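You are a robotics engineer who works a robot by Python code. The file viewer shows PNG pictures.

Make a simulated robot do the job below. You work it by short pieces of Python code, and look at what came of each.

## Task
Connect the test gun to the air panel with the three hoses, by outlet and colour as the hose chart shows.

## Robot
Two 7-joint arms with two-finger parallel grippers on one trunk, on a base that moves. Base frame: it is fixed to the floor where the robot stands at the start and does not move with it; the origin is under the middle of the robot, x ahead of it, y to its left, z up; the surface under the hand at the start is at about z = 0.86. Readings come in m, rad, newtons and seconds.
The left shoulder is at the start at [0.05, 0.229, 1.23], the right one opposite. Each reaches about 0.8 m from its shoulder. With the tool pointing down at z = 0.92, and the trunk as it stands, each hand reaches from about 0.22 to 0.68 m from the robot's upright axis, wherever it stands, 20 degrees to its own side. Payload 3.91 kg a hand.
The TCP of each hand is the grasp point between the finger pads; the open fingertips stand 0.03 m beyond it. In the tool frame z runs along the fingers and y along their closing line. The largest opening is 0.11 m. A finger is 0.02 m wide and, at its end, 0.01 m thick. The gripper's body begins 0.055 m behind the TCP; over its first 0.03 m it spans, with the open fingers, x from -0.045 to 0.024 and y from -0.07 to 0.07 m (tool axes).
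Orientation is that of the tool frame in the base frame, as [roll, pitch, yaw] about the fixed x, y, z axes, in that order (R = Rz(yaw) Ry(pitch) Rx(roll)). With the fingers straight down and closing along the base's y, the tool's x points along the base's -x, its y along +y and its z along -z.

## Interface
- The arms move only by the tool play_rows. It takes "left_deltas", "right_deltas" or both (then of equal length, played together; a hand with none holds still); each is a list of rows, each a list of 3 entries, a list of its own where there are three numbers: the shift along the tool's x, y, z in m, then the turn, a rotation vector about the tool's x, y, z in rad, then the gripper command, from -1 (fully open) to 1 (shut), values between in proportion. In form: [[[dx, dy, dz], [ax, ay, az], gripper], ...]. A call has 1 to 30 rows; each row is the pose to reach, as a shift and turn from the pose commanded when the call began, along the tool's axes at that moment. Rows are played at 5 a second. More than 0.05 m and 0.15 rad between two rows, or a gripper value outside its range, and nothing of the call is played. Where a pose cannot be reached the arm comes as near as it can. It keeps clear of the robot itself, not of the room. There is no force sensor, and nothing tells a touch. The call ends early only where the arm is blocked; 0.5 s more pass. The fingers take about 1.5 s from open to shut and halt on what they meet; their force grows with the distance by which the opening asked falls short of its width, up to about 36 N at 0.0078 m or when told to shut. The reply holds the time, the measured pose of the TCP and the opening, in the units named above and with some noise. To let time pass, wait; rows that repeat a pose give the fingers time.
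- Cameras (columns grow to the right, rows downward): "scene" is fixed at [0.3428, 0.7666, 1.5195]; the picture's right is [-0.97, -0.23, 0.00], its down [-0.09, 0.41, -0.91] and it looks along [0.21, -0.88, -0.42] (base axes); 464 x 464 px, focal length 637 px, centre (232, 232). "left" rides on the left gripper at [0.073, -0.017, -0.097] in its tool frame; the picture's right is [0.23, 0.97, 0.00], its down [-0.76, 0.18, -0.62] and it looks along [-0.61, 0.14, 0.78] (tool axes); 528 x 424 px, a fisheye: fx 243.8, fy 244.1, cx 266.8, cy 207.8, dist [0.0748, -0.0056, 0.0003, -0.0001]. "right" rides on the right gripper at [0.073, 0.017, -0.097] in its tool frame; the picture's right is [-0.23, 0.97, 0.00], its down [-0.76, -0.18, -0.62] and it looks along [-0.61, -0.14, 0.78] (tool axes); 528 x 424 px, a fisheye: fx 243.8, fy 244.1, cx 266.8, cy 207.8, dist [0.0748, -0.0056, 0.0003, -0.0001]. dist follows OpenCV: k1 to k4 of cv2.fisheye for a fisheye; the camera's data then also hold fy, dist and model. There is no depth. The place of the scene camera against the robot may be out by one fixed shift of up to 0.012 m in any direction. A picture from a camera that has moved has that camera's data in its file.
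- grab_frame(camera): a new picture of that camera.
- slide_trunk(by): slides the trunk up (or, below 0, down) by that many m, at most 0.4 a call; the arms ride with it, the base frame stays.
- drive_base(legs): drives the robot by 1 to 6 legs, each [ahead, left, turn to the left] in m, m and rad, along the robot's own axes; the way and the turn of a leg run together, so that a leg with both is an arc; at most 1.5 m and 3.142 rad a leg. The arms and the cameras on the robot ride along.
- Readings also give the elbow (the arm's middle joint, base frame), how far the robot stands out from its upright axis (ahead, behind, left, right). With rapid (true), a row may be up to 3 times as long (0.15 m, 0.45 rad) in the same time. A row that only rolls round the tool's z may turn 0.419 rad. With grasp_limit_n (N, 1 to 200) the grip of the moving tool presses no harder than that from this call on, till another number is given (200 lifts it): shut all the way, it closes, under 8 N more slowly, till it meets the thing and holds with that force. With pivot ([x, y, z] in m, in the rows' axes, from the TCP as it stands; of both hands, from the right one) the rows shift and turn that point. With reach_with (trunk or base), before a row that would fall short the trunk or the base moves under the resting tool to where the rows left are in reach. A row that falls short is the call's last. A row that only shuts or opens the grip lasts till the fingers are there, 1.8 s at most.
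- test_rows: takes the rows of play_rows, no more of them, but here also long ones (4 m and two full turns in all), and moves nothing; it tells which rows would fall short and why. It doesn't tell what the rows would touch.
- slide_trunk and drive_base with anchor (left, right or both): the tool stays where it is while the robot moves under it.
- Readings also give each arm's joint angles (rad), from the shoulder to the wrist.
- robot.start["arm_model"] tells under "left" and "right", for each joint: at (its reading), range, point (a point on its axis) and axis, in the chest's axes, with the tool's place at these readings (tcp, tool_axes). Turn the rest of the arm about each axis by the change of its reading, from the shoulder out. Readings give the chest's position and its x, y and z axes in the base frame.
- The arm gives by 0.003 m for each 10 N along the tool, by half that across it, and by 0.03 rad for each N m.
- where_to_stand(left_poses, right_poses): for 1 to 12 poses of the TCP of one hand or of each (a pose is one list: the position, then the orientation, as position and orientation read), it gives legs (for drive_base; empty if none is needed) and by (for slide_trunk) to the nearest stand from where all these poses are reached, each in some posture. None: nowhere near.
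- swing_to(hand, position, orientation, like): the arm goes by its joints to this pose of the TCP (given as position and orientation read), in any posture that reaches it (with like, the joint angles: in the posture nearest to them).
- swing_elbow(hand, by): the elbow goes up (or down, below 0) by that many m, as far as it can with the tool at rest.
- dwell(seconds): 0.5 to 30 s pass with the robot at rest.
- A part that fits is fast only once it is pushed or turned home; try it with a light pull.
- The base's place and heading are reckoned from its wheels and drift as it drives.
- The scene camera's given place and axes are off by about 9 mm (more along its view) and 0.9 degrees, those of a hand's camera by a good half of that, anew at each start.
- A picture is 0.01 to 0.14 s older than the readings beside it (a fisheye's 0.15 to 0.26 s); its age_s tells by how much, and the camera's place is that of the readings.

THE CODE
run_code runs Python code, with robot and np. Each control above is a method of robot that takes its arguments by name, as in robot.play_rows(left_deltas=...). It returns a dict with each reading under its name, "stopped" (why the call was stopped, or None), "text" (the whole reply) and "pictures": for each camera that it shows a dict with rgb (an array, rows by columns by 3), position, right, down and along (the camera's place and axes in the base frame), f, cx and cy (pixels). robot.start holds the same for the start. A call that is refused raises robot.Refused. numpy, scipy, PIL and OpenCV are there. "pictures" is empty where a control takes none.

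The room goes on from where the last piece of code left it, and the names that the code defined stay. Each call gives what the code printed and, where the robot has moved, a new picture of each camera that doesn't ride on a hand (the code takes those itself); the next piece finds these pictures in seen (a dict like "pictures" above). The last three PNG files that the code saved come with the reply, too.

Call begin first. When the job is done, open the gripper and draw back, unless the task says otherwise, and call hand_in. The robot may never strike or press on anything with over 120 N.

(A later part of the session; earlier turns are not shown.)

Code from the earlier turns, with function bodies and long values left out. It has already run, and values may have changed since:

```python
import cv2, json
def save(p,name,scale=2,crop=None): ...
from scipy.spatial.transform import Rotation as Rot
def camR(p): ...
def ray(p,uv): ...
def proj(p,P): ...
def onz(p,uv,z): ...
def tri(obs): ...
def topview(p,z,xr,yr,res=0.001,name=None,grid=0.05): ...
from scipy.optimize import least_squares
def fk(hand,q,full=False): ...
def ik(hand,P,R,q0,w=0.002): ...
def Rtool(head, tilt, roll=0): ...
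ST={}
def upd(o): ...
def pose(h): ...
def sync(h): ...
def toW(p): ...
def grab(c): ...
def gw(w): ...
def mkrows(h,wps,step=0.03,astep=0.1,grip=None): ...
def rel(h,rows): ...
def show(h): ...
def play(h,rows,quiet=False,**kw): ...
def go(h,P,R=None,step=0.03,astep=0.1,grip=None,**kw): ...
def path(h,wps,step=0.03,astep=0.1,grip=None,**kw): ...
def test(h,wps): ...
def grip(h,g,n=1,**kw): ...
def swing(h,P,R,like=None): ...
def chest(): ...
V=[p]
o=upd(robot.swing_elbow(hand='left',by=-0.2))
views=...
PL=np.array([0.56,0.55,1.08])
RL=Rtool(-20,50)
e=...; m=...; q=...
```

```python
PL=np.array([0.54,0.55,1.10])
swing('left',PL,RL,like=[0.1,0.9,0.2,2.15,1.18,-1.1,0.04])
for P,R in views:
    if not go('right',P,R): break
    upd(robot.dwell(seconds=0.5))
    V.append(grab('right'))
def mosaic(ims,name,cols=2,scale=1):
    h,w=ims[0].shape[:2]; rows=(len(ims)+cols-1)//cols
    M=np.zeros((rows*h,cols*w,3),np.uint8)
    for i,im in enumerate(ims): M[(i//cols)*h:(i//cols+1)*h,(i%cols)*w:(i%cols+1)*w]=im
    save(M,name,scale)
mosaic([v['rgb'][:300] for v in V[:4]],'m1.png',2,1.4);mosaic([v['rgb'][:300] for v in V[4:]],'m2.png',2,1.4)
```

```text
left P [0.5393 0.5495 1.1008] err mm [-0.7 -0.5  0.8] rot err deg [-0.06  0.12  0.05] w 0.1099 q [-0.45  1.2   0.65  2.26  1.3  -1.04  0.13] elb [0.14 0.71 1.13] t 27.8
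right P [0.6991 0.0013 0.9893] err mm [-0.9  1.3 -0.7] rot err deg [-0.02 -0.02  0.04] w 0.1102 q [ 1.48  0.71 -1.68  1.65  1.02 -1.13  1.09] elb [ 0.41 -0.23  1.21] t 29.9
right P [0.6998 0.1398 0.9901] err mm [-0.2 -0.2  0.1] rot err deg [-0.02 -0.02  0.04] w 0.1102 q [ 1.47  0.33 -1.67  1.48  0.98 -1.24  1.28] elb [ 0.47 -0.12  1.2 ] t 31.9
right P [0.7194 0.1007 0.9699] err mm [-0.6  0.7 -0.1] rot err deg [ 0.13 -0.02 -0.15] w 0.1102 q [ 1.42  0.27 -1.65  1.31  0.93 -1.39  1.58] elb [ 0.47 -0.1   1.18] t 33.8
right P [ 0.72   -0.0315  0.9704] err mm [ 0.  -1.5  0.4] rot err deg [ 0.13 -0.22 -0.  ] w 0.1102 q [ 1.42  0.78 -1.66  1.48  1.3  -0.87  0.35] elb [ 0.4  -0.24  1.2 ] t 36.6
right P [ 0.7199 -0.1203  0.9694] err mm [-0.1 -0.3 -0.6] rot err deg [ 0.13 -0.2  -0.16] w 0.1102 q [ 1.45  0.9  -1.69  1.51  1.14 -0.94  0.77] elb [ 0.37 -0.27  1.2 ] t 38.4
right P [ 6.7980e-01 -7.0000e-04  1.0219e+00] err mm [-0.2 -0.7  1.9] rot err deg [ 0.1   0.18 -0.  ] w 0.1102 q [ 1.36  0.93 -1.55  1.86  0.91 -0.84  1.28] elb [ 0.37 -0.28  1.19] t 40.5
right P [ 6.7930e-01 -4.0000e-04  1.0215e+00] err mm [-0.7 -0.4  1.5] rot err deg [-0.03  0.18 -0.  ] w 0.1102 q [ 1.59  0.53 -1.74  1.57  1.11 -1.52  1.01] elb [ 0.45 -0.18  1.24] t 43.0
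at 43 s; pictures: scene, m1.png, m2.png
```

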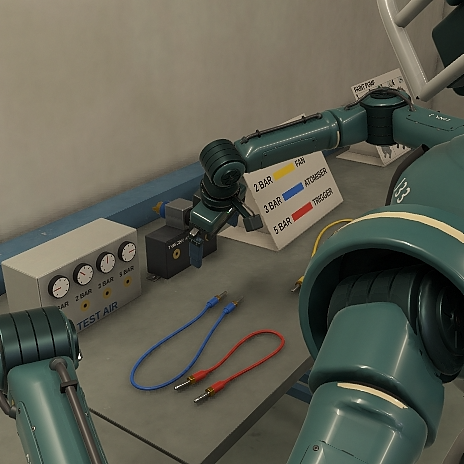

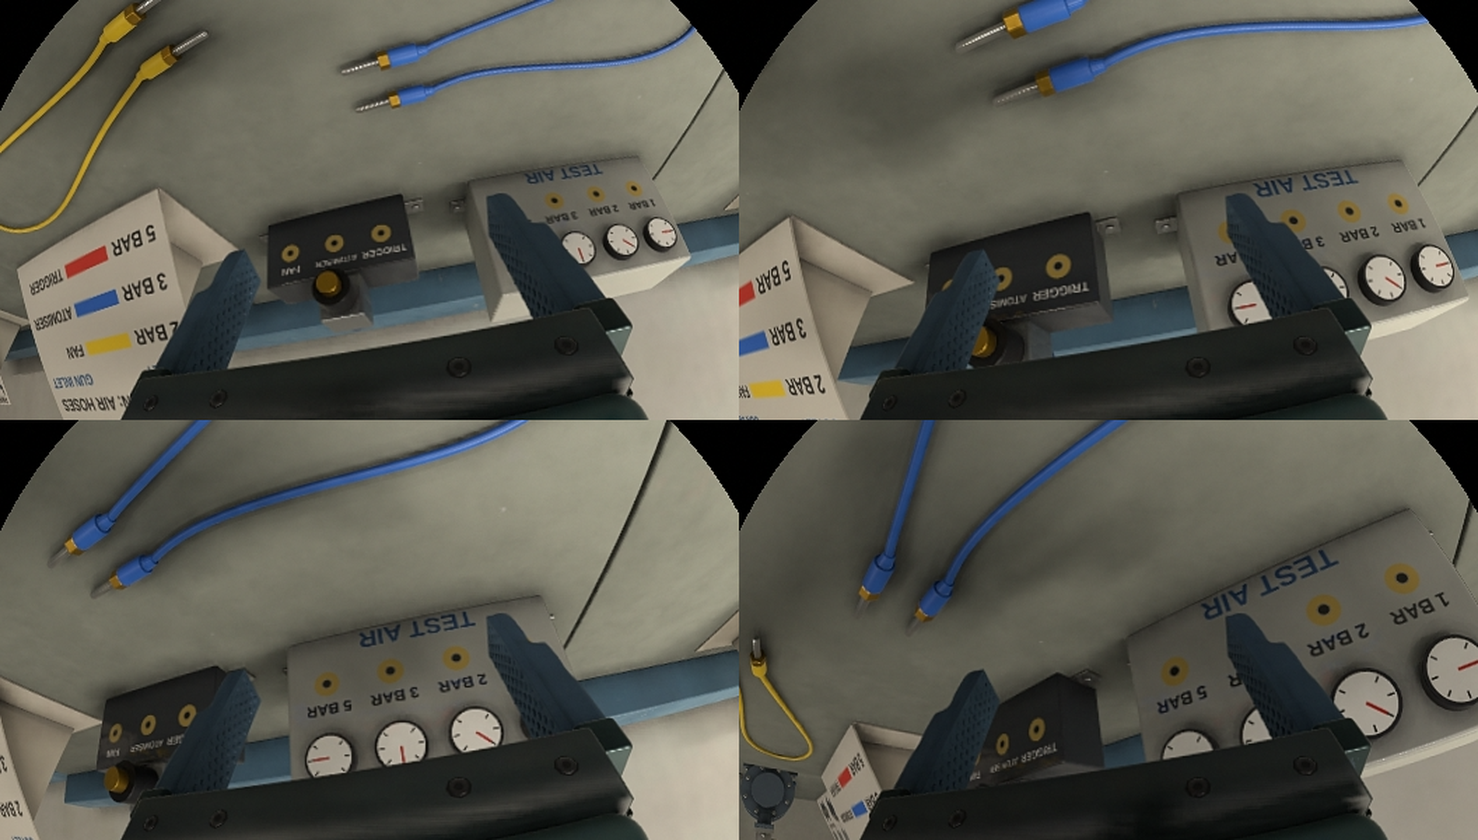

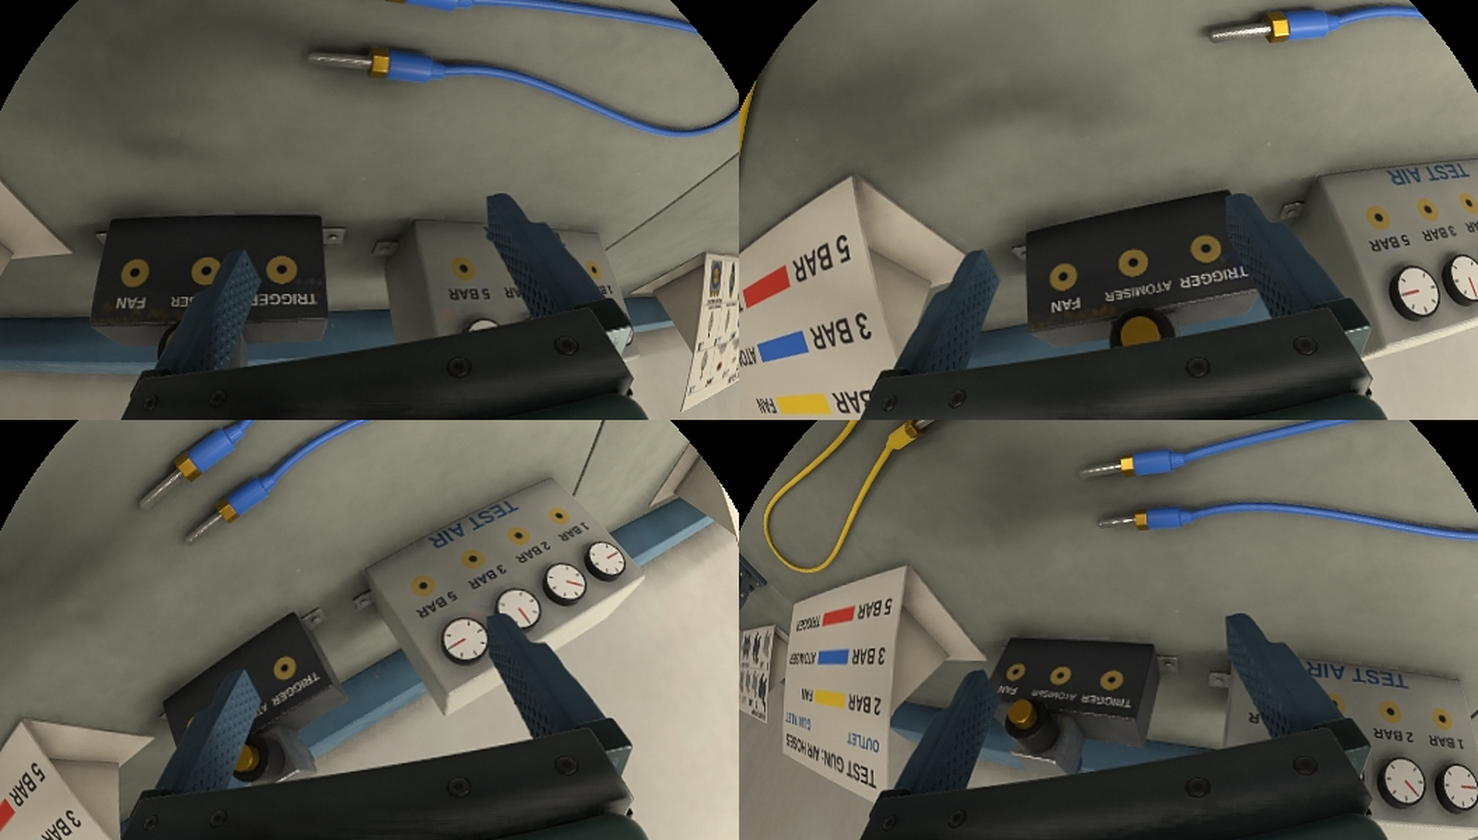

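```python
def hole(p,uv,r=5):
    # subpixel centre of the dark hole in a brass ring
    im=p['rgb'].astype(np.float32); K=8
    u,v=uv
    for it in range(3):
        g=np.arange(-r,r+1e-6,1/K); U,Vv=np.meshgrid(u+g,v+g)
        pa=cv2.remap(im,U.astype(np.float32),Vv.astype(np.float32),cv2.INTER_CUBIC)
        a=pa[...,0]; c=len(g)//2
        sub=a[c-2*K:c+2*K+1,c-2*K:c+2*K+1]; iy,ix=np.unravel_index(np.argmin(sub),sub.shape); lo=sub.min(); hi=np.percentile(a,80)
        m=(a<lo+0.55*(hi-lo)).astype(np.uint8); n,lab=cv2.connectedComponents(m); mm=lab==lab[iy+c-2*K,ix+c-2*K]
        w=mm*(lo+0.55*(hi-lo)-a)
        u,v=(U*w).sum()/w.sum(),(Vv*w).sum()/w.sum()
    return np.array([u,v])
seed={0:{'FAN':(290,253),'ATO':(334,243),'TRI':(381,233),'3':(554,201),'2':(596,194),'1':(634,188)},
1:{'TRI':(1058,266),'3':(1293,220),'2':(1349,211),'1':(1398,203)},
2:{'FAN':(115,733),'ATO':(148,725),'TRI':(187,715),'5':(326,684),'3':(390,670),'2':(456,658)},
3:{'TRI':(1037,729),'5':(1174,670),'2':(1324,609),'1':(1402,578)},
4:{'FAN':(134,272),'ATO':(205,271),'TRI':(282,269),'5':(463,269)},
5:{'FAN':(1063,277),'ATO':(1133,263),'TRI':(1206,248),'5':(1378,217),'3':(1428,209),'2':(1468,203)},
6:{'TRI':(284,667),'5':(423,586),'3':(473,559),'2':(518,535),'1':(559,516)},
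7:{'FAN':(1016,672),'ATO':(1060,676),'TRI':(1112,680),'2':(1390,712),'1':(1442,718)}}
OBS=[]
for i,d in seed.items():
    for k,(x,y) in d.items():
        uv=np.array([(x+.5)/1.4-.5-528*(i%2),(y+.5)/1.4-.5-300*((i%4)//2)])
        h=hole(V[i],uv); OBS.append((i,k,h))
        if np.linalg.norm(h-uv)>1: print(i,k,uv,h)
names=['1','2','3','5','TRI','ATO','FAN']
SK={}
for k in names:
    X,e=tri([(V[i],uv) for i,kk,uv in OBS if kk==k]); SK[k]=X; print(k,np.round(X,4),e)
for v in V:
    P,R=v['tool']; print(np.round(R.T@(v['position']-P),4),np.round(R.T@camR(v),4).ravel())
```

```text
1 [0.8351 0.2465 0.9036] [[0.5, -0.7], [-0.5, 0.3], [-0.4, 0.1], [-0.7, 1.0], [1.1, -0.0]]
2 [0.8362 0.1924 0.903 ] [[0.4, -0.9], [-0.7, 0.1], [-0.6, -0.2], [0.5, -0.5], [0.3, 1.2], [-1.0, 1.0], [1.5, -0.1]]
3 [0.8368 0.1383 0.9029] [[0.8, -1.0], [-0.4, -0.1], [0.2, -0.4], [0.4, 1.1], [-0.8, 0.9]]
5 [0.8343 0.0828 0.9045] [[-0.7, -0.3], [1.2, -0.8], [-0.4, -0.8], [1.5, 1.0], [-0.8, 0.9]]
TRI [ 0.8338 -0.0637  0.9061] [[0.8, -1.1], [-0.9, 0.3], [-1.2, 0.1], [1.2, -0.1], [-1.9, -0.7], [1.4, 1.4], [-1.2, 1.4], [2.2, -0.1]]
ATO [ 0.8352 -0.119   0.906 ] [[0.5, -0.7], [-0.8, 0.2], [-2.7, -0.5], [0.4, 1.8], [2.0, 0.1]]
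FAN [ 0.8352 -0.1734  0.9064] [[0.4, -0.7], [-0.6, 0.1], [-2.7, -0.4], [0.3, 1.8], [2.0, 0.1]]
[ 0.071   0.0182 -0.0952] [-2.261e-01 -7.599e-01 -6.095e-01  9.741e-01 -1.767e-01 -1.412e-01
 -3.000e-04 -6.255e-01  7.801e-01]
[ 0.0722  0.0183 -0.095 ] [-0.2274 -0.7604 -0.6082  0.9738 -0.1788 -0.1405 -0.002  -0.6243  0.7812]
[ 0.073   0.0185 -0.096 ] [-0.2281 -0.7605 -0.608   0.9736 -0.179  -0.1412 -0.0014 -0.6243  0.7813]
[ 0.0723  0.0181 -0.0969] [-0.2311 -0.7596 -0.6079  0.9729 -0.179  -0.1462  0.0022 -0.6253  0.7804]
[ 0.0714  0.0197 -0.0958] [-0.2295 -0.7606 -0.6072  0.9733 -0.1786 -0.1442  0.0013 -0.624   0.7813]
[ 0.0731  0.0181 -0.0959] [-0.2267 -0.7619 -0.6067  0.974  -0.1766 -0.1422  0.0011 -0.6232  0.7822]
[ 0.0733  0.0181 -0.095 ] [-0.2276 -0.763  -0.6049  0.9737 -0.1793 -0.1404 -0.0014 -0.621   0.7838]
[ 0.0728  0.0183 -0.0954] [-2.300e-01 -7.597e-01 -6.084e-01  9.732e-01 -1.794e-01 -1.438e-01
  1.000e-04 -6.250e-01  7.806e-01]
at 43 s; pictures: none, as the robot has not moved
```

```python
np.set_printoptions(suppress=True,linewidth=200)
for i in range(5):
    upd(robot.dwell(seconds=0.5)); p=grab('right'); P,R=pose('right')
    print(np.round(P,4),ST['right_orientation'],np.round(p['position'],4),np.round(p['along'],4),hole(p,OBS[-3][2]),ST['right_joint angles'],ST['chest position'])
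def corr(p,x):
    q=dict(p); C=camR(p); u,s_,vt=np.linalg.svd(C); C=u@vt
    q['position']=p['position']+C@x[:3]; C2=C@Rot.from_rotvec(x[3:6]).as_matrix()
    q['right'],q['down'],q['along']=C2.T; return q
def ba(V,OBS,names,X0,sp=0.0005,sr=0.0012,spx=0.2):
    nv=len(V); nn=len(names)
    def f(x):
        cs=[corr(corr(v,x[:6]),x[6+3*nn+6*i:12+3*nn+6*i]) for i,v in enumerate(V)]
        X=x[6:6+3*nn].reshape(-1,3)
        r=[(proj(cs[i],X[names.index(k)])-uv)/spx for i,k,uv in OBS]
        e=x[6+3*nn:].reshape(-1,6)/np.r_[[sp]*3,[sr]*3]
        return np.r_[np.ravel(r),e.ravel(),x[:3]/0.004,x[3:6]/0.008]
    o=least_squares(f,np.r_[np.zeros(6),np.ravel([X0[k] for k in names]),np.zeros(6*nv)],x_scale=0.001)
    cov=np.linalg.inv(o.jac.T@o.jac); sd=np.sqrt(np.diag(cov))
    print('mount',np.round(o.x[:3]*1000,2),np.round(np.degrees(o.x[3:6]),2),'sd',np.round(sd[:3]*1000,2),np.round(np.degrees(sd[3:6]),2),'px rms',np.sqrt(np.mean(o.fun[:2*len(OBS)]**2))*spx)
    X=o.x[6:6+3*nn].reshape(-1,3)
    for j,k in enumerate(names): print(k,np.round(X[j],4),np.round(sd[6+3*j:9+3*j]*1000,2))
    E=o.x[6+3*nn:].reshape(-1,6); print('view rms',np.round(np.sqrt((E**2).mean(0))*1000,2))
    return o.x[:6],dict(zip(names,X))
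MR,SK=ba(V,OBS,names,SK)
```

```text
[0.6801 0.     1.0211] [-2.772, 0.324, 2.866] [0.5792 0.0391 1.076 ] [ 0.8379 -0.3133 -0.4471] [265.8083147  185.11984402] [1.588, 0.532, -1.742, 1.566, 1.11, -1.524, 1.014] [0.1832, 0.1273, 1.236]
[ 0.6801 -0.0001  1.0211] [-2.772, 0.324, 2.864] [0.5792 0.039  1.0759] [ 0.8378 -0.3135 -0.4471] [265.8374485  185.13458036] [1.588, 0.532, -1.742, 1.566, 1.11, -1.524, 1.014] [0.1832, 0.1273, 1.236]
[ 0.6801 -0.0001  1.0211] [-2.772, 0.324, 2.864] [0.5792 0.039  1.076 ] [ 0.8378 -0.3135 -0.4471] [265.88244144 185.13910417] [1.588, 0.532, -1.742, 1.566, 1.11, -1.524, 1.014] [0.1832, 0.1273, 1.236]
[ 0.6801 -0.0001  1.0211] [-2.772, 0.324, 2.864] [0.5792 0.039  1.076 ] [ 0.8378 -0.3133 -0.4471] [265.82005442 185.1122636 ] [1.588, 0.532, -1.742, 1.566, 1.11, -1.524, 1.014] [0.1832, 0.1273, 1.236]
[ 0.6801 -0.0001  1.0211] [-2.772, 0.324, 2.864] [0.5792 0.0391 1.076 ] [ 0.8378 -0.3133 -0.4472] [265.81393715 185.15637599] [1.588, 0.532, -1.742, 1.566, 1.11, -1.524, 1.014] [0.1832, 0.1273, 1.236]
mount [ 3.22  3.12 -6.84] [-0.08  0.29  0.3 ] sd [0.98 1.24 1.18] [0.12 0.18 0.16] px rms 0.039101260324929374
1 [0.8315 0.2528 0.9107] [1.71 1.15 1.68]
2 [0.8316 0.1978 0.9107] [1.3  1.01 1.47]
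3 [0.8318 0.1428 0.9107] [1.16 1.02 1.36]
5 [0.832  0.0879 0.9106] [0.99 1.03 1.27]
TRI [ 0.8325 -0.0594  0.9106] [1.08 0.96 1.2 ]
ATO [ 0.8329 -0.1143  0.9104] [1.31 0.95 1.24]
FAN [ 0.833  -0.1692  0.9105] [1.54 1.01 1.32]
view rms [0.23 0.5  0.23 0.94 0.52 0.32]
at 46 s; pictures: scene
```

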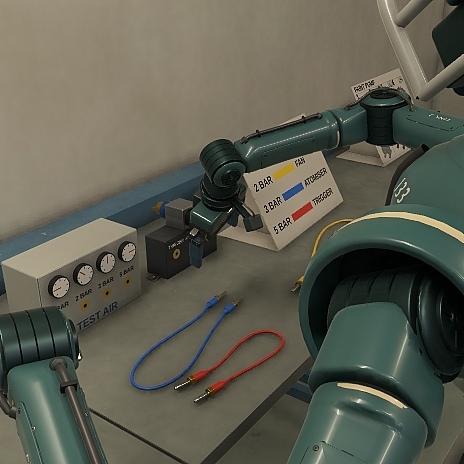

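```python
P,R=pose('right'); print(np.round(R.T@(p['position']-P),4))
VC=[corr(v,MR) for v in V]
def planeview(p,O,ex,ey,w,h,res):
    U,Vv=np.meshgrid((np.arange(w)-w/2)*res,(np.arange(h)-h/2)*res)
    X=np.array(O)+U[...,None]*np.array(ex)+Vv[...,None]*np.array(ey)
    uv=proj(p,X).astype(np.float32)
    return np.ascontiguousarray(cv2.remap(p['rgb'],uv[...,0],uv[...,1],cv2.INTER_CUBIC))
def top(p,c,w=500,h=350,res=0.00025,g=0.01):
    im=planeview(p,c,[0,-1,0],[-1,0,0],w,h,res)
    for n in np.arange(np.ceil((c[0]-h/2*res)/g)*g,c[0]+h/2*res,g):
        r=int(round(h/2-(n-c[0])/res)); cv2.putText(im,'%.2f'%n,(0,r+4),0,0.35,(255,255,0),1)
        for t in np.arange(np.ceil((c[1]-w/2*res)/g)*g,c[1]+w/2*res,g):
            cc=int(round(w/2-(t-c[1])/res)); cv2.circle(im,(cc,r),1,(0,255,255),-1)
    for t in np.arange(np.ceil((c[1]-w/2*res)/g)*g,c[1]+w/2*res,g):
        cc=int(round(w/2-(t-c[1])/res)); cv2.putText(im,'%d'%round(t*100),(cc-8,10),0,0.35,(255,255,0),1)
    return im
def sd(i,x,y): return (VC[i],np.array([(x+.5)/1.4-.5-528*(i%2),(y+.5)/1.4-.5-300*((i%4)//2)]))
print('hex far',tri([sd(0,395,100),sd(1,1046,85),sd(2,118,582),sd(4,379,64),sd(5,1278,28),sd(6,227,512),sd(7,1141,520)]))
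print('hex near',tri([sd(0,383,61),sd(1,1014,23),sd(2,72,545),sd(6,186,468),sd(7,1128,466)]))
print('knob',tri([sd(0,327,282),sd(2,115,777),sd(7,1021,711)]))
print('screw',tri([sd(0,417,205),sd(1,1110,226),sd(4,335,236),sd(6,317,616),sd(7,1168,663)]))
print('gauge2',tri([sd(0,620,239),sd(1,1382,277),sd(2,476,732),sd(3,1365,703),sd(6,564,581),sd(7,1402,781)]))
mosaic([top(VC[i],[0.68,-0.03,0.868]) for i in (0,1,2,4,6,7)],'m1.png',3,1)
```

```text
[ 0.0729  0.0181 -0.0954]
hex far (array([ 0.69234208, -0.01667942,  0.87150417]), [[-0.4, -1.1], [-1.2, -0.4], [-0.7, -0.5], [-0.9, 0.8], [0.8, 1.5], [0.9, 0.6], [1.0, 0.1]])
hex near (array([ 0.65267386, -0.01913541,  0.87170267]), [[0.1, -1.5], [-1.3, 0.5], [0.4, 0.6], [1.4, 1.2], [-0.0, -0.5]])
knob (array([ 0.80022226, -0.11696754,  0.97316315]), [[-0.7, -1.0], [-0.2, 0.6], [0.8, 0.8]])
screw (array([ 0.85458906, -0.01298066,  0.86884077]), [[-0.3, -0.9], [-0.3, 0.1], [0.6, 0.2], [-0.6, 1.4], [1.2, 0.2]])
gauge2 (array([0.82589499, 0.1979931 , 0.97637555]), [[0.6, -0.4], [-0.3, 0.7], [-0.5, 0.1], [-0.2, -1.7], [-0.3, 1.3], [0.8, -0.3]])
at 46 s; pictures: m1.png
```

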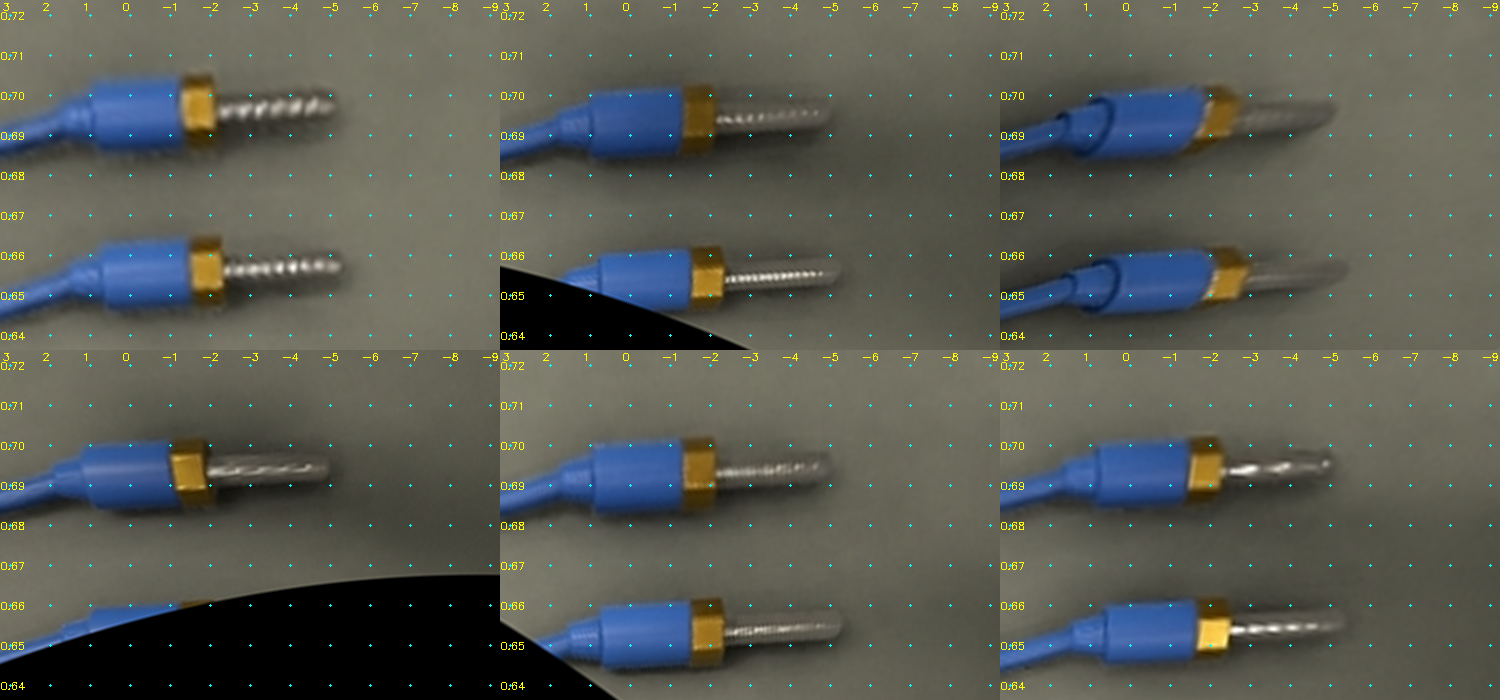

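```python
def gridview(p,O,ex,ey,w,h,res,g=0.01,lab=(0,0)):
    im=planeview(p,O,ex,ey,w,h,res)
    for a in np.arange(-np.floor(w/2*res/g),np.floor(w/2*res/g)+1):
        for b in np.arange(-np.floor(h/2*res/g),np.floor(h/2*res/g)+1):
            cv2.circle(im,(int(round(w/2+a*g/res)),int(round(h/2+b*g/res))),2 if a==0 and b==0 else 1,(255,0,255) if a==0 and b==0 else (0,255,255),-1)
    return im
pc=corr(p,MR); P,R=pose('right')
ims=[]
for y in (0.0551,-0.0551):
    im=gridview(pc,P+R@[0,y,0],R[:,0],R[:,2],400,500,0.0002); ims.append(np.clip(im.astype(float)*1.6,0,255).astype(np.uint8))
mosaic(ims,'m1.png',2,1.5)
ims=[gridview(VC[2],[0.832,0.14,0.9106],[0,-1,0],[0,0,-1],700,400,0.0003),gridview(VC[5],[0.8328,-0.1143,0.9106],[0,-1,0],[0,0,-1],700,400,0.0003),gridview(VC[3],[0.832,0.14,0.9106],[0,-1,0],[0,0,-1],700,400,0.0003),gridview(VC[4],[0.8328,-0.1143,0.9106],[0,-1,0],[0,0,-1],700,400,0.0003)]
mosaic(ims,'m2.png',2,1)
```

```text
at 46 s; pictures: m1.png, m2.png
```

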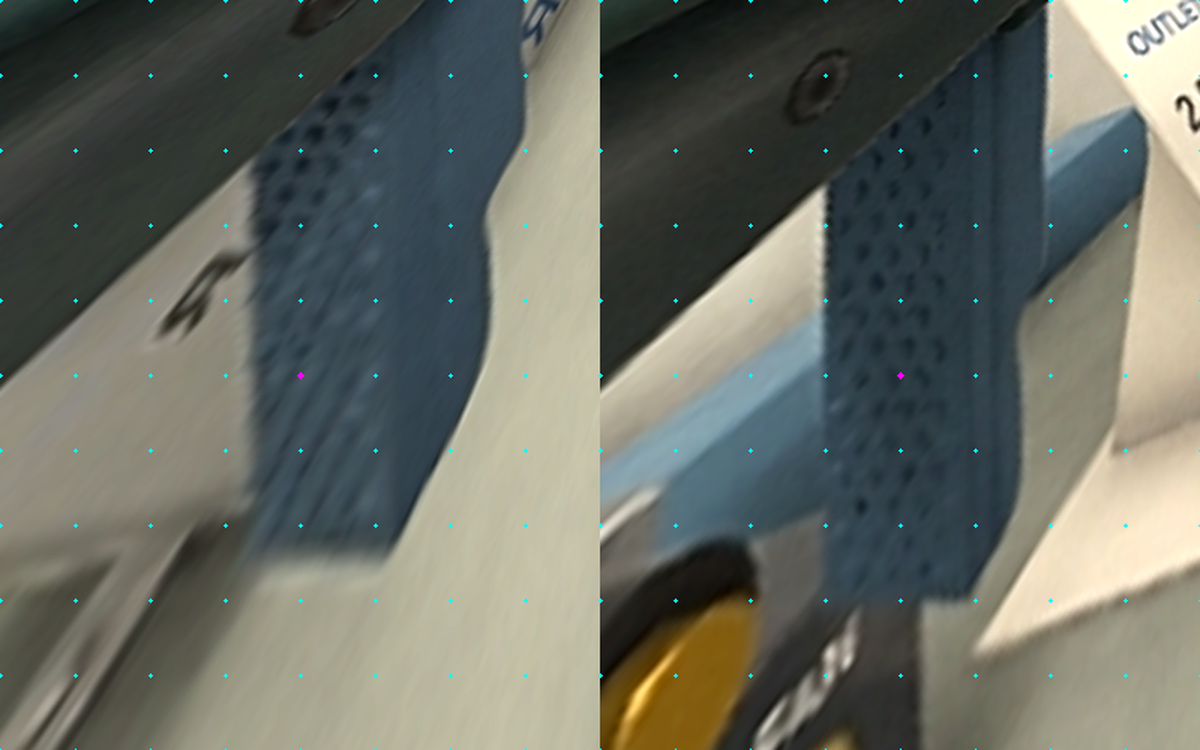

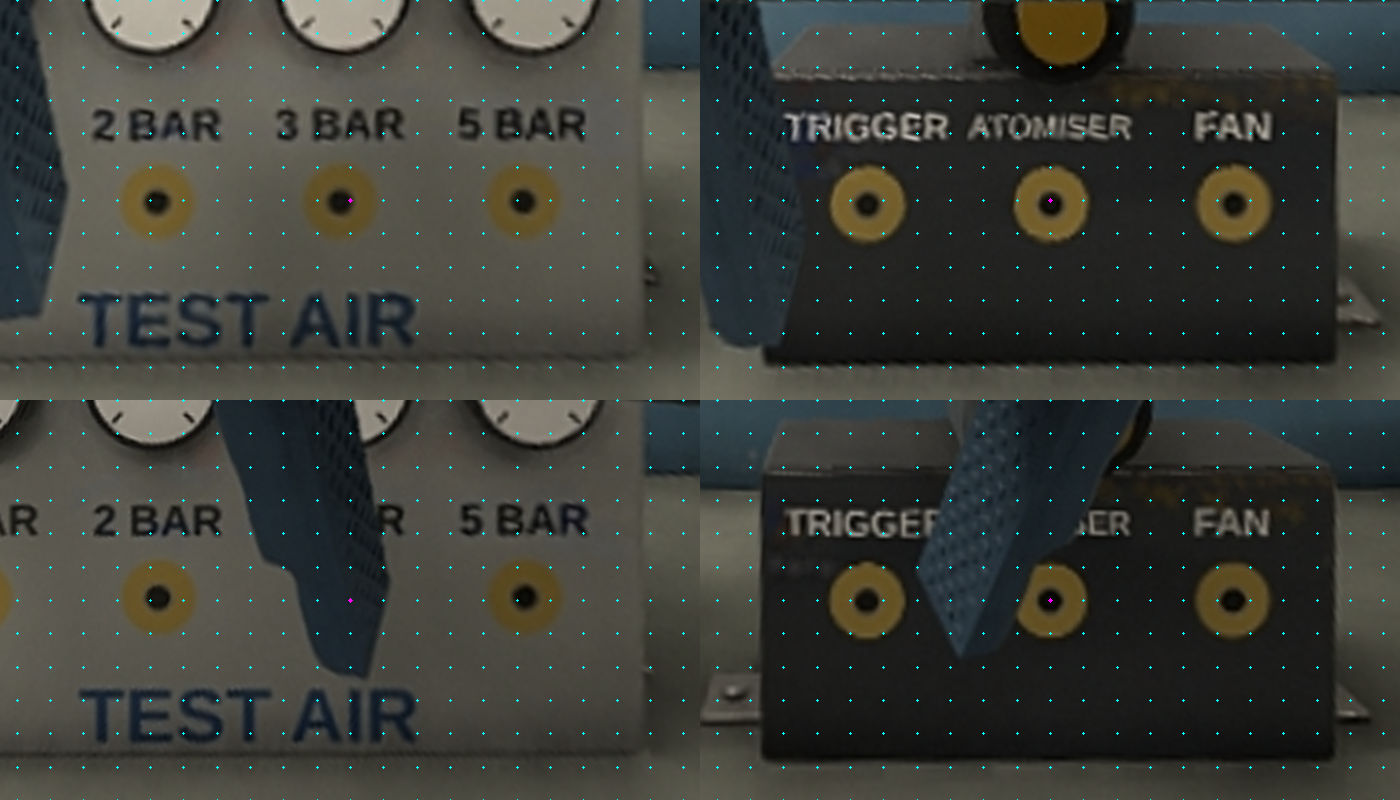

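```python
CN=np.mean([v['tool'][1].T@camR(v) for v in V],0); u_,s_,vt_=np.linalg.svd(CN); CN=u_@vt_
PN=np.mean([v['tool'][1].T@(v['position']-v['tool'][0]) for v in V],0); print(PN)
def fromtool(v,PN=PN,CN=CN):
    q=dict(v);P,R=v['tool'];q['position']=P+R@PN;q['right'],q['down'],q['along']=(R@CN).T;return q
print('picture pose');ba(V,OBS,names,SK,sp=1e-6,sr=1e-6)
print('reading pose');ba([fromtool(v) for v in V],OBS,names,SK,sp=1e-6,sr=1e-6)
im=np.mean([v['rgb'].astype(float) for v in V],0)
a=np.clip(im*1.8,0,255).astype(np.uint8)
mosaic([cv2.resize(a[165:225,145:205],None,fx=12,fy=12,interpolation=cv2.INTER_CUBIC),cv2.resize(a[125:185,330:390],None,fx=12,fy=12,interpolation=cv2.INTER_CUBIC)],'m1.png',2,1)
for y in (-0.0551,0.0551):
    for x in (-0.01,0.01): print(x,y,proj(pc,P+R@[x,y,0.03]))
```

```text
[ 0.07238118  0.01842296 -0.09565393]
picture pose
mount [ 2.69  5.26 -7.36] [0.13 0.5  0.42] sd [0.36 0.38 0.25] [0.04 0.06 0.03] px rms 0.46682264967822484
1 [0.8299 0.2525 0.914 ] [0.66 0.44 0.53]
2 [0.8305 0.1981 0.9131] [0.44 0.28 0.41]
3 [0.8313 0.1437 0.9122] [0.47 0.3  0.38]
5 [0.8314 0.0884 0.9122] [0.29 0.27 0.35]
TRI [ 0.833  -0.059   0.9114] [0.33 0.25 0.34]
ATO [ 0.8346 -0.1144  0.9105] [0.53 0.28 0.39]
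FAN [ 0.8351 -0.1698  0.9102] [0.64 0.36 0.43]
view rms [0. 0. 0. 0. 0. 0.]
reading pose
mount [ 0.58  5.15 -5.33] [0.19 0.41 0.27] sd [0.36 0.38 0.25] [0.04 0.06 0.03] px rms 0.2654114094283777
1 [0.8334 0.2517 0.9101] [0.67 0.45 0.54]
2 [0.8325 0.1957 0.9107] [0.44 0.28 0.41]
3 [0.8325 0.1404 0.9109] [0.46 0.3  0.38]
5 [0.8335 0.0856 0.9103] [0.29 0.28 0.35]
TRI [ 0.8346 -0.0619  0.91  ] [0.33 0.26 0.34]
ATO [ 0.8349 -0.1168  0.9099] [0.53 0.28 0.38]
FAN [ 0.8352 -0.1718  0.9098] [0.64 0.36 0.42]
view rms [0. 0. 0. 0. 0. 0.]
-0.01 -0.0551 [185.80455377 200.02806988]
0.01 -0.0551 [173.55747467 176.38426463]
-0.01 0.0551 [346.30944941 167.53857028]
0.01 0.0551 [344.51484768 138.98335267]
at 46 s; pictures: m1.png
```

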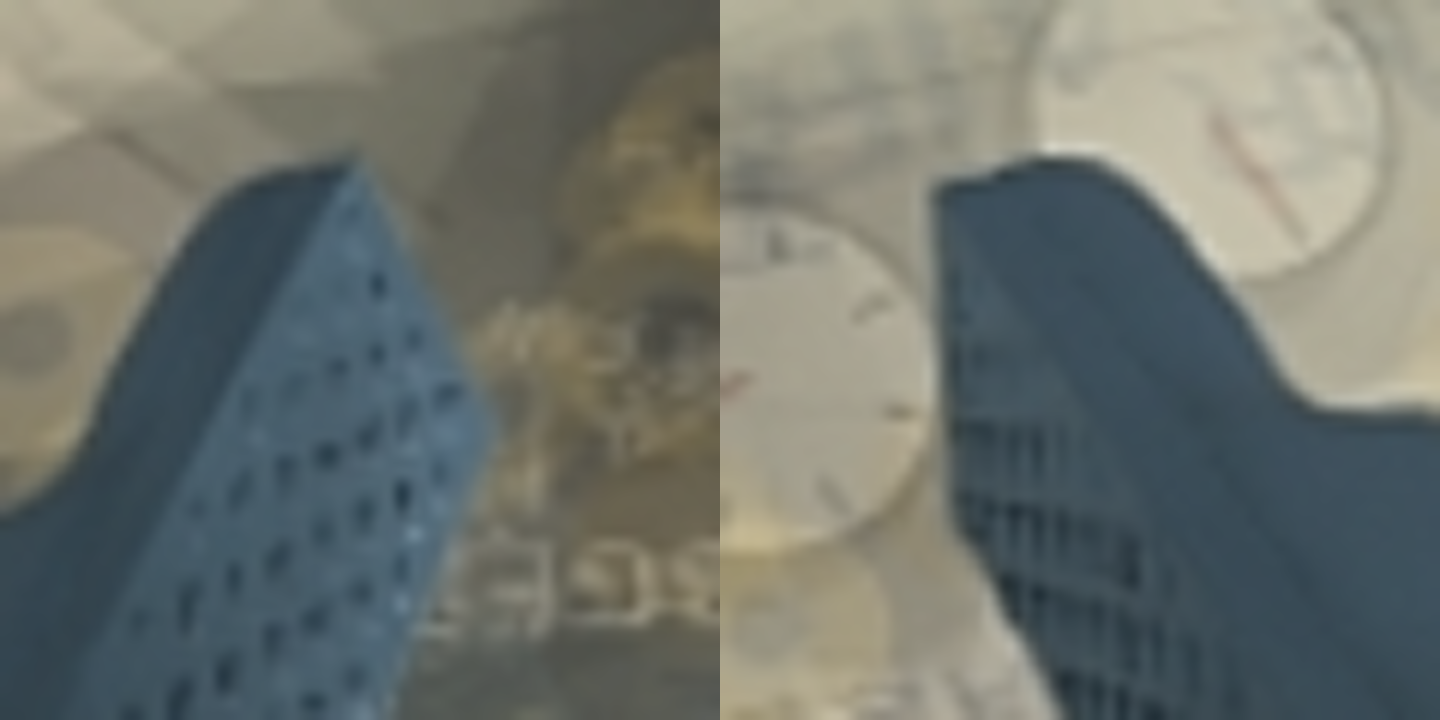

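```python
TIPS={'right':[((0.01,-1),(174.1,177.6)),((-0.01,-1),(186.2,200.3)),((0.01,1),(347.4,139.9)),((-0.01,1),(348.9,168.0))]}
def camof(v,M,e=None):
    q=dict(v);P,R=v['tool']
    if e is not None: P=P+e[:3]; R=Rot.from_rotvec(e[3:]).as_matrix()@R
    q['position']=P+R@M[0];q['right'],q['down'],q['along']=(R@M[1]).T;return q
def ba2(V,OBS,names,X0,M0,tips,sp=0.0003,sr=0.001,spx=0.15,fix=None):
    nv=len(V); nn=len(names); n0=9
    def mk(x): return (M0[0]+x[:3],M0[1]@Rot.from_rotvec(x[3:6]).as_matrix())
    def f(x):
        M=mk(x); E=x[n0+3*nn:].reshape(-1,6)
        cs=[camof(v,M,E[i]) for i,v in enumerate(V)]
        X=x[n0:n0+3*nn].reshape(-1,3)
        r=[(proj(cs[i],X[names.index(k)])-uv)/spx for i,k,uv in OBS]
        c0=camof(dict(V[0],tool=(np.zeros(3),np.eye(3))),M)
        r+=[(proj(c0,[a*(1+x[8]/0.01),b*(0.0551+x[7]),0.03+x[6]])-uv)/0.4 for (a,b),uv in tips]
        ex=[] if fix is None else [(X[names.index(k)]-fix[k])/0.0003 for k in names if k in fix]
        return np.r_[np.ravel(r),(E/np.r_[[sp]*3,[sr]*3]).ravel(),x[:3]/0.004,x[3:6]/0.008,x[6:9]/0.0007,np.ravel(ex)]
    o=least_squares(f,np.r_[np.zeros(n0),np.ravel([X0[k] for k in names]),np.zeros(6*nv)],x_scale=0.001)
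    sd=np.sqrt(np.diag(np.linalg.inv(o.jac.T@o.jac)))
    print('mount',np.round(o.x[:3]*1000,2),np.round(np.degrees(o.x[3:6]),2),'finger',np.round(o.x[6:9]*1000,2),'sd',np.round(sd[:3]*1000,2),np.round(np.degrees(sd[3:6]),2),'px rms',np.sqrt(np.mean(o.fun[:2*len(OBS)]**2))*spx,'tips',np.round(o.fun[2*len(OBS):2*len(OBS)+2*len(tips)]*0.4,1))
    X=o.x[n0:n0+3*nn].reshape(-1,3)
    for j,k in enumerate(names): print(k,np.round(X[j],4),np.round(sd[n0+3*j:n0+3+3*j]*1000,2))
    E=o.x[n0+3*nn:].reshape(-1,6); print('view rms',np.round(np.sqrt((E**2).mean(0))*1000,2))
    return mk(o.x),dict(zip(names,X))
MNT={}
MNT['right'],SK=ba2(V,OBS,names,SK,(PN,CN),TIPS['right'])
print(MNT)
```

```text
mount [ 0.94  2.22 -6.08] [-0.04  0.25  0.27] finger [-0.59  0.11 -0.33] sd [0.47 0.41 0.63] [0.09 0.12 0.08] px rms 0.05243383537218798 tips [ 0.1 -0.2 -0.   0.2 -0.  -0.   0.  -0.2]
1 [0.8331 0.252  0.9088] [1.13 0.64 0.83]
2 [0.833  0.1966 0.909 ] [0.82 0.42 0.67]
3 [0.8332 0.1415 0.9091] [0.71 0.4  0.6 ]
5 [0.8334 0.0865 0.909 ] [0.55 0.39 0.52]
TRI [ 0.834  -0.0613  0.9089] [0.6  0.33 0.49]
ATO [ 0.8342 -0.1163  0.9089] [0.79 0.34 0.56]
FAN [ 0.8342 -0.1712  0.909 ] [0.97 0.44 0.64]
view rms [0.23 0.32 0.29 0.56 0.58 0.64]
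{'right': (array([ 0.0733246 ,  0.02064696, -0.10173472]), array([[-0.22919224, -0.75924293, -0.60911501],
       [ 0.97336017, -0.182879  , -0.13829409],
       [-0.00639553, -0.62458422,  0.78093127]]))}
at 46 s; pictures: none, as the robot has not moved
```

```python
VC=[camof(v,MNT['right']) for v in V]
def look(h='right',wait=0.5):
    if wait: upd(robot.dwell(seconds=wait))
    v=grab(h); return camof(v,MNT[h]) if h in MNT else v
ZT=0.8615; ZP=ZT+0.0075; TILT=35
def hd(a): a=np.radians(a); return np.array([np.cos(a),np.sin(a),0])
def grasp_pose(F,head,tilt=TILT,back=0.016,clear=0.0008):
    # F: front centre of the hex (n,t)
    R=Rtool(head,tilt); tip=np.array([F[0],F[1],ZT+clear+0.01*np.sin(np.radians(tilt))])-back*hd(head)
    return tip-0.0295*R[:,2],R
Pg,Rg=grasp_pose([0.6955,-0.022],-85)
print(Pg)
test('right',[(Pg+[0,0,0.1],Rg),(Pg,Rg)])
path('right',[([0.66,0.02,1.03],Rtool(-40,30)),(Pg+[0,0,0.07],Rg)])
a1=look(); save(a1,'right.png')
save(top(a1,[0.68,-0.02,ZP]),'m1.png',2)
```

```text
[0.69263079 0.01079523 0.89220075]
every row is in reach
right P [0.6916 0.0115 0.9604] err mm [-1.1  0.7 -1.8] rot err deg [ 0.27  0.1  -0.26] w 0.1102 q [ 1.38  0.2  -1.63  1.02  1.01 -1.81  2.3 ] elb [ 0.47 -0.09  1.17] t 49.6
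at 50 s; pictures: scene, right.png, m1.png
```

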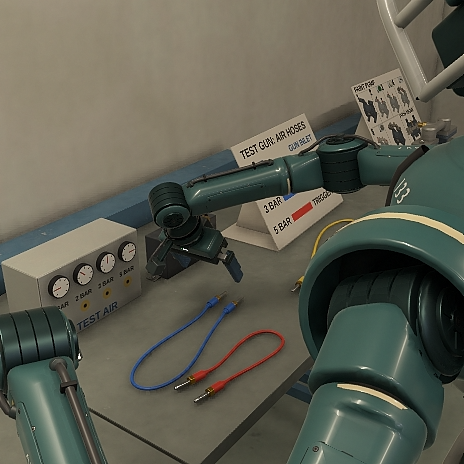

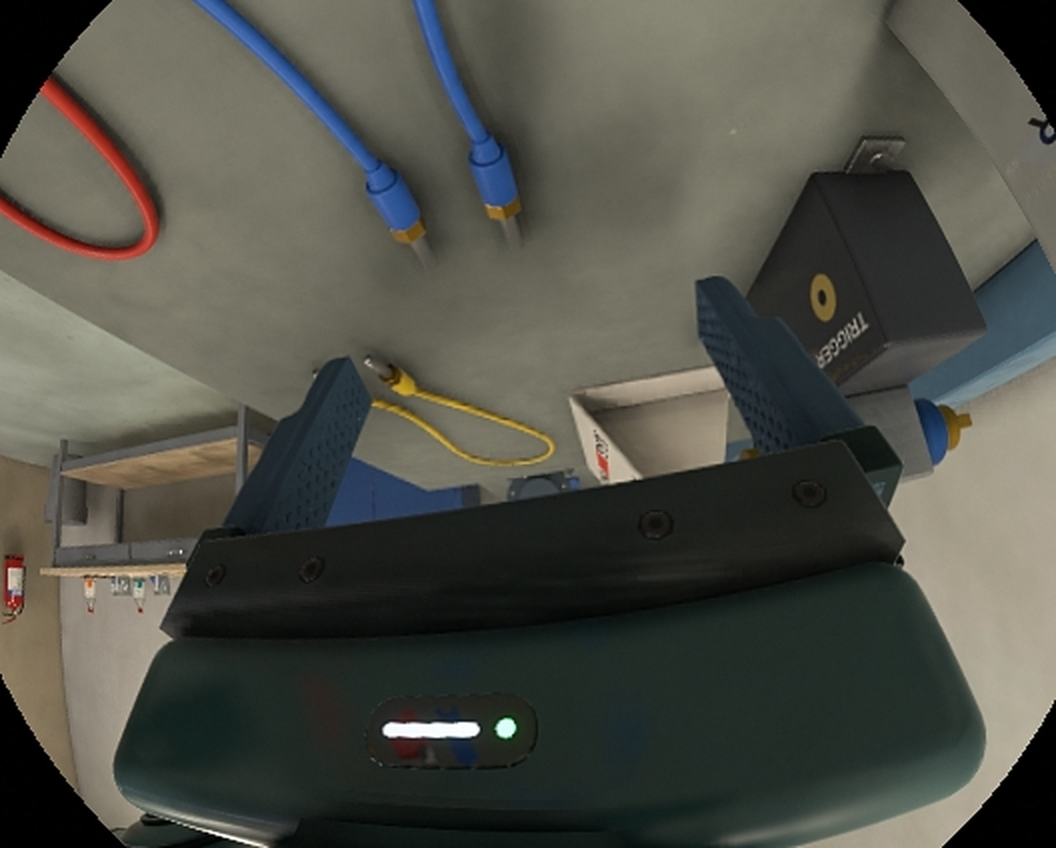

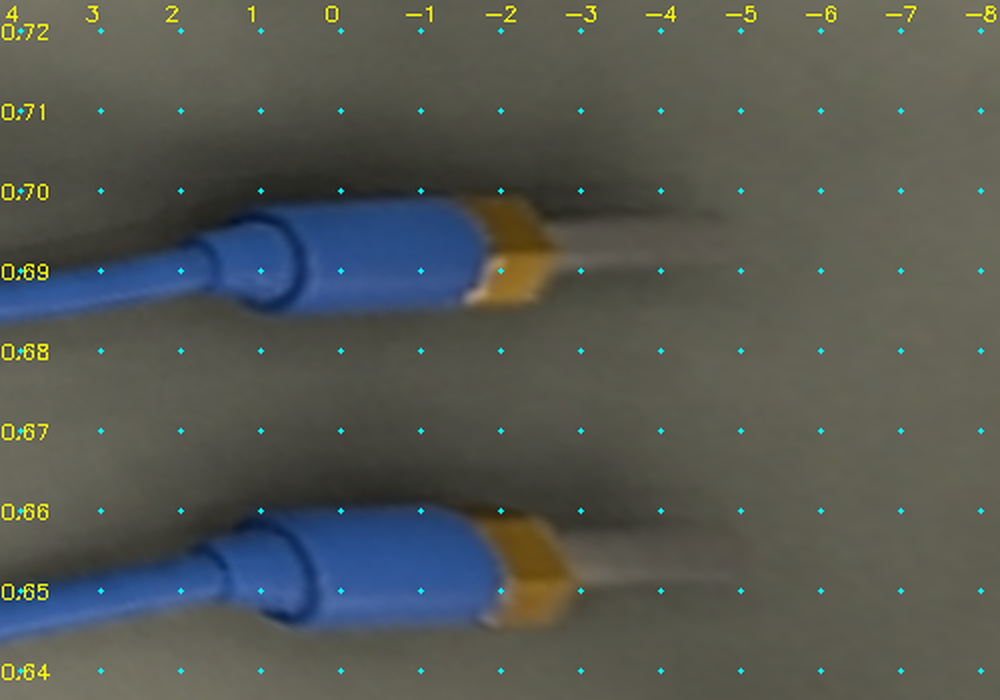

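```python
def basis(a):
    a=np.array(a,float);a/=np.linalg.norm(a);u=np.cross([0,0,1.],a);u/=np.linalg.norm(u);return a,u,np.cross(a,u)
PARTS=[(-0.030,-0.008,0.007),(-0.008,0,0.0078),(0,0.030,0.003)]
def overlay(p,F,a,c=None,half=45,K=8,gain=1.4,extra=(),parts=None):
    a,u,w=basis(a);F=np.array(F,float)
    if c is None: c=proj(p,F)
    g=(np.arange(2*half*K)/K-half); U,Vv=np.meshgrid(c[0]+g,c[1]+g)
    im=cv2.remap(p['rgb'],U.astype(np.float32),Vv.astype(np.float32),cv2.INTER_CUBIC)
    im=np.ascontiguousarray(np.clip(im.astype(float)*gain,0,255).astype(np.uint8))
    th=np.linspace(0,2*np.pi,25)[:-1]; cir=np.cos(th)[:,None]*u+np.sin(th)[:,None]*w
    def px(X): return np.round((proj(p,X)-c+half)*K).astype(int)
    for s0,s1,r in (PARTS if parts is None else parts):
        for s in(s0,s1):
            for q in px(F+s*a+r*cir): cv2.circle(im,tuple(int(z) for z in q),1,(0,255,0),-1)
    for X in extra:
        q=px(np.array(X)); cv2.drawMarker(im,tuple(int(z) for z in q),(255,0,255),cv2.MARKER_CROSS,10,1)
    return im
F=[0.6932,-0.022,ZP];a=hd(-86.5)
mosaic([overlay(v,F,a,half=40,K=6) for v in (a1,VC[1],VC[2],VC[4],VC[5],VC[6])],'m1.png',3,1)
Pg,Rg=grasp_pose(F,-86.5)
go('right',Pg+[0,0,0.025],Rg,grip=gw(0.032)); grip('right',gw(0.032),3)
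a2=look(); save(a2,'right.png')
save(overlay(a2,F,a,half=50,K=8),'m2.png',1)
```

```text
right P [0.6924 0.0103 0.9186] err mm [ 1.2 -0.6  1.4] rot err deg [-0.02  0.12 -0.11] w 0.0319 q [ 1.31  0.16 -1.67  0.91  1.   -1.72  2.32] elb [ 0.47 -0.07  1.16] t 51.3
right P [0.6926 0.0102 0.9188] err mm [ 1.4 -0.6  1.6] rot err deg [-0.02  0.12 -0.11] w 0.0319 q [ 1.31  0.16 -1.67  0.91  1.   -1.72  2.32] elb [ 0.47 -0.07  1.16] t 51.9
at 52 s; pictures: scene, m1.png, right.png, m2.png
```

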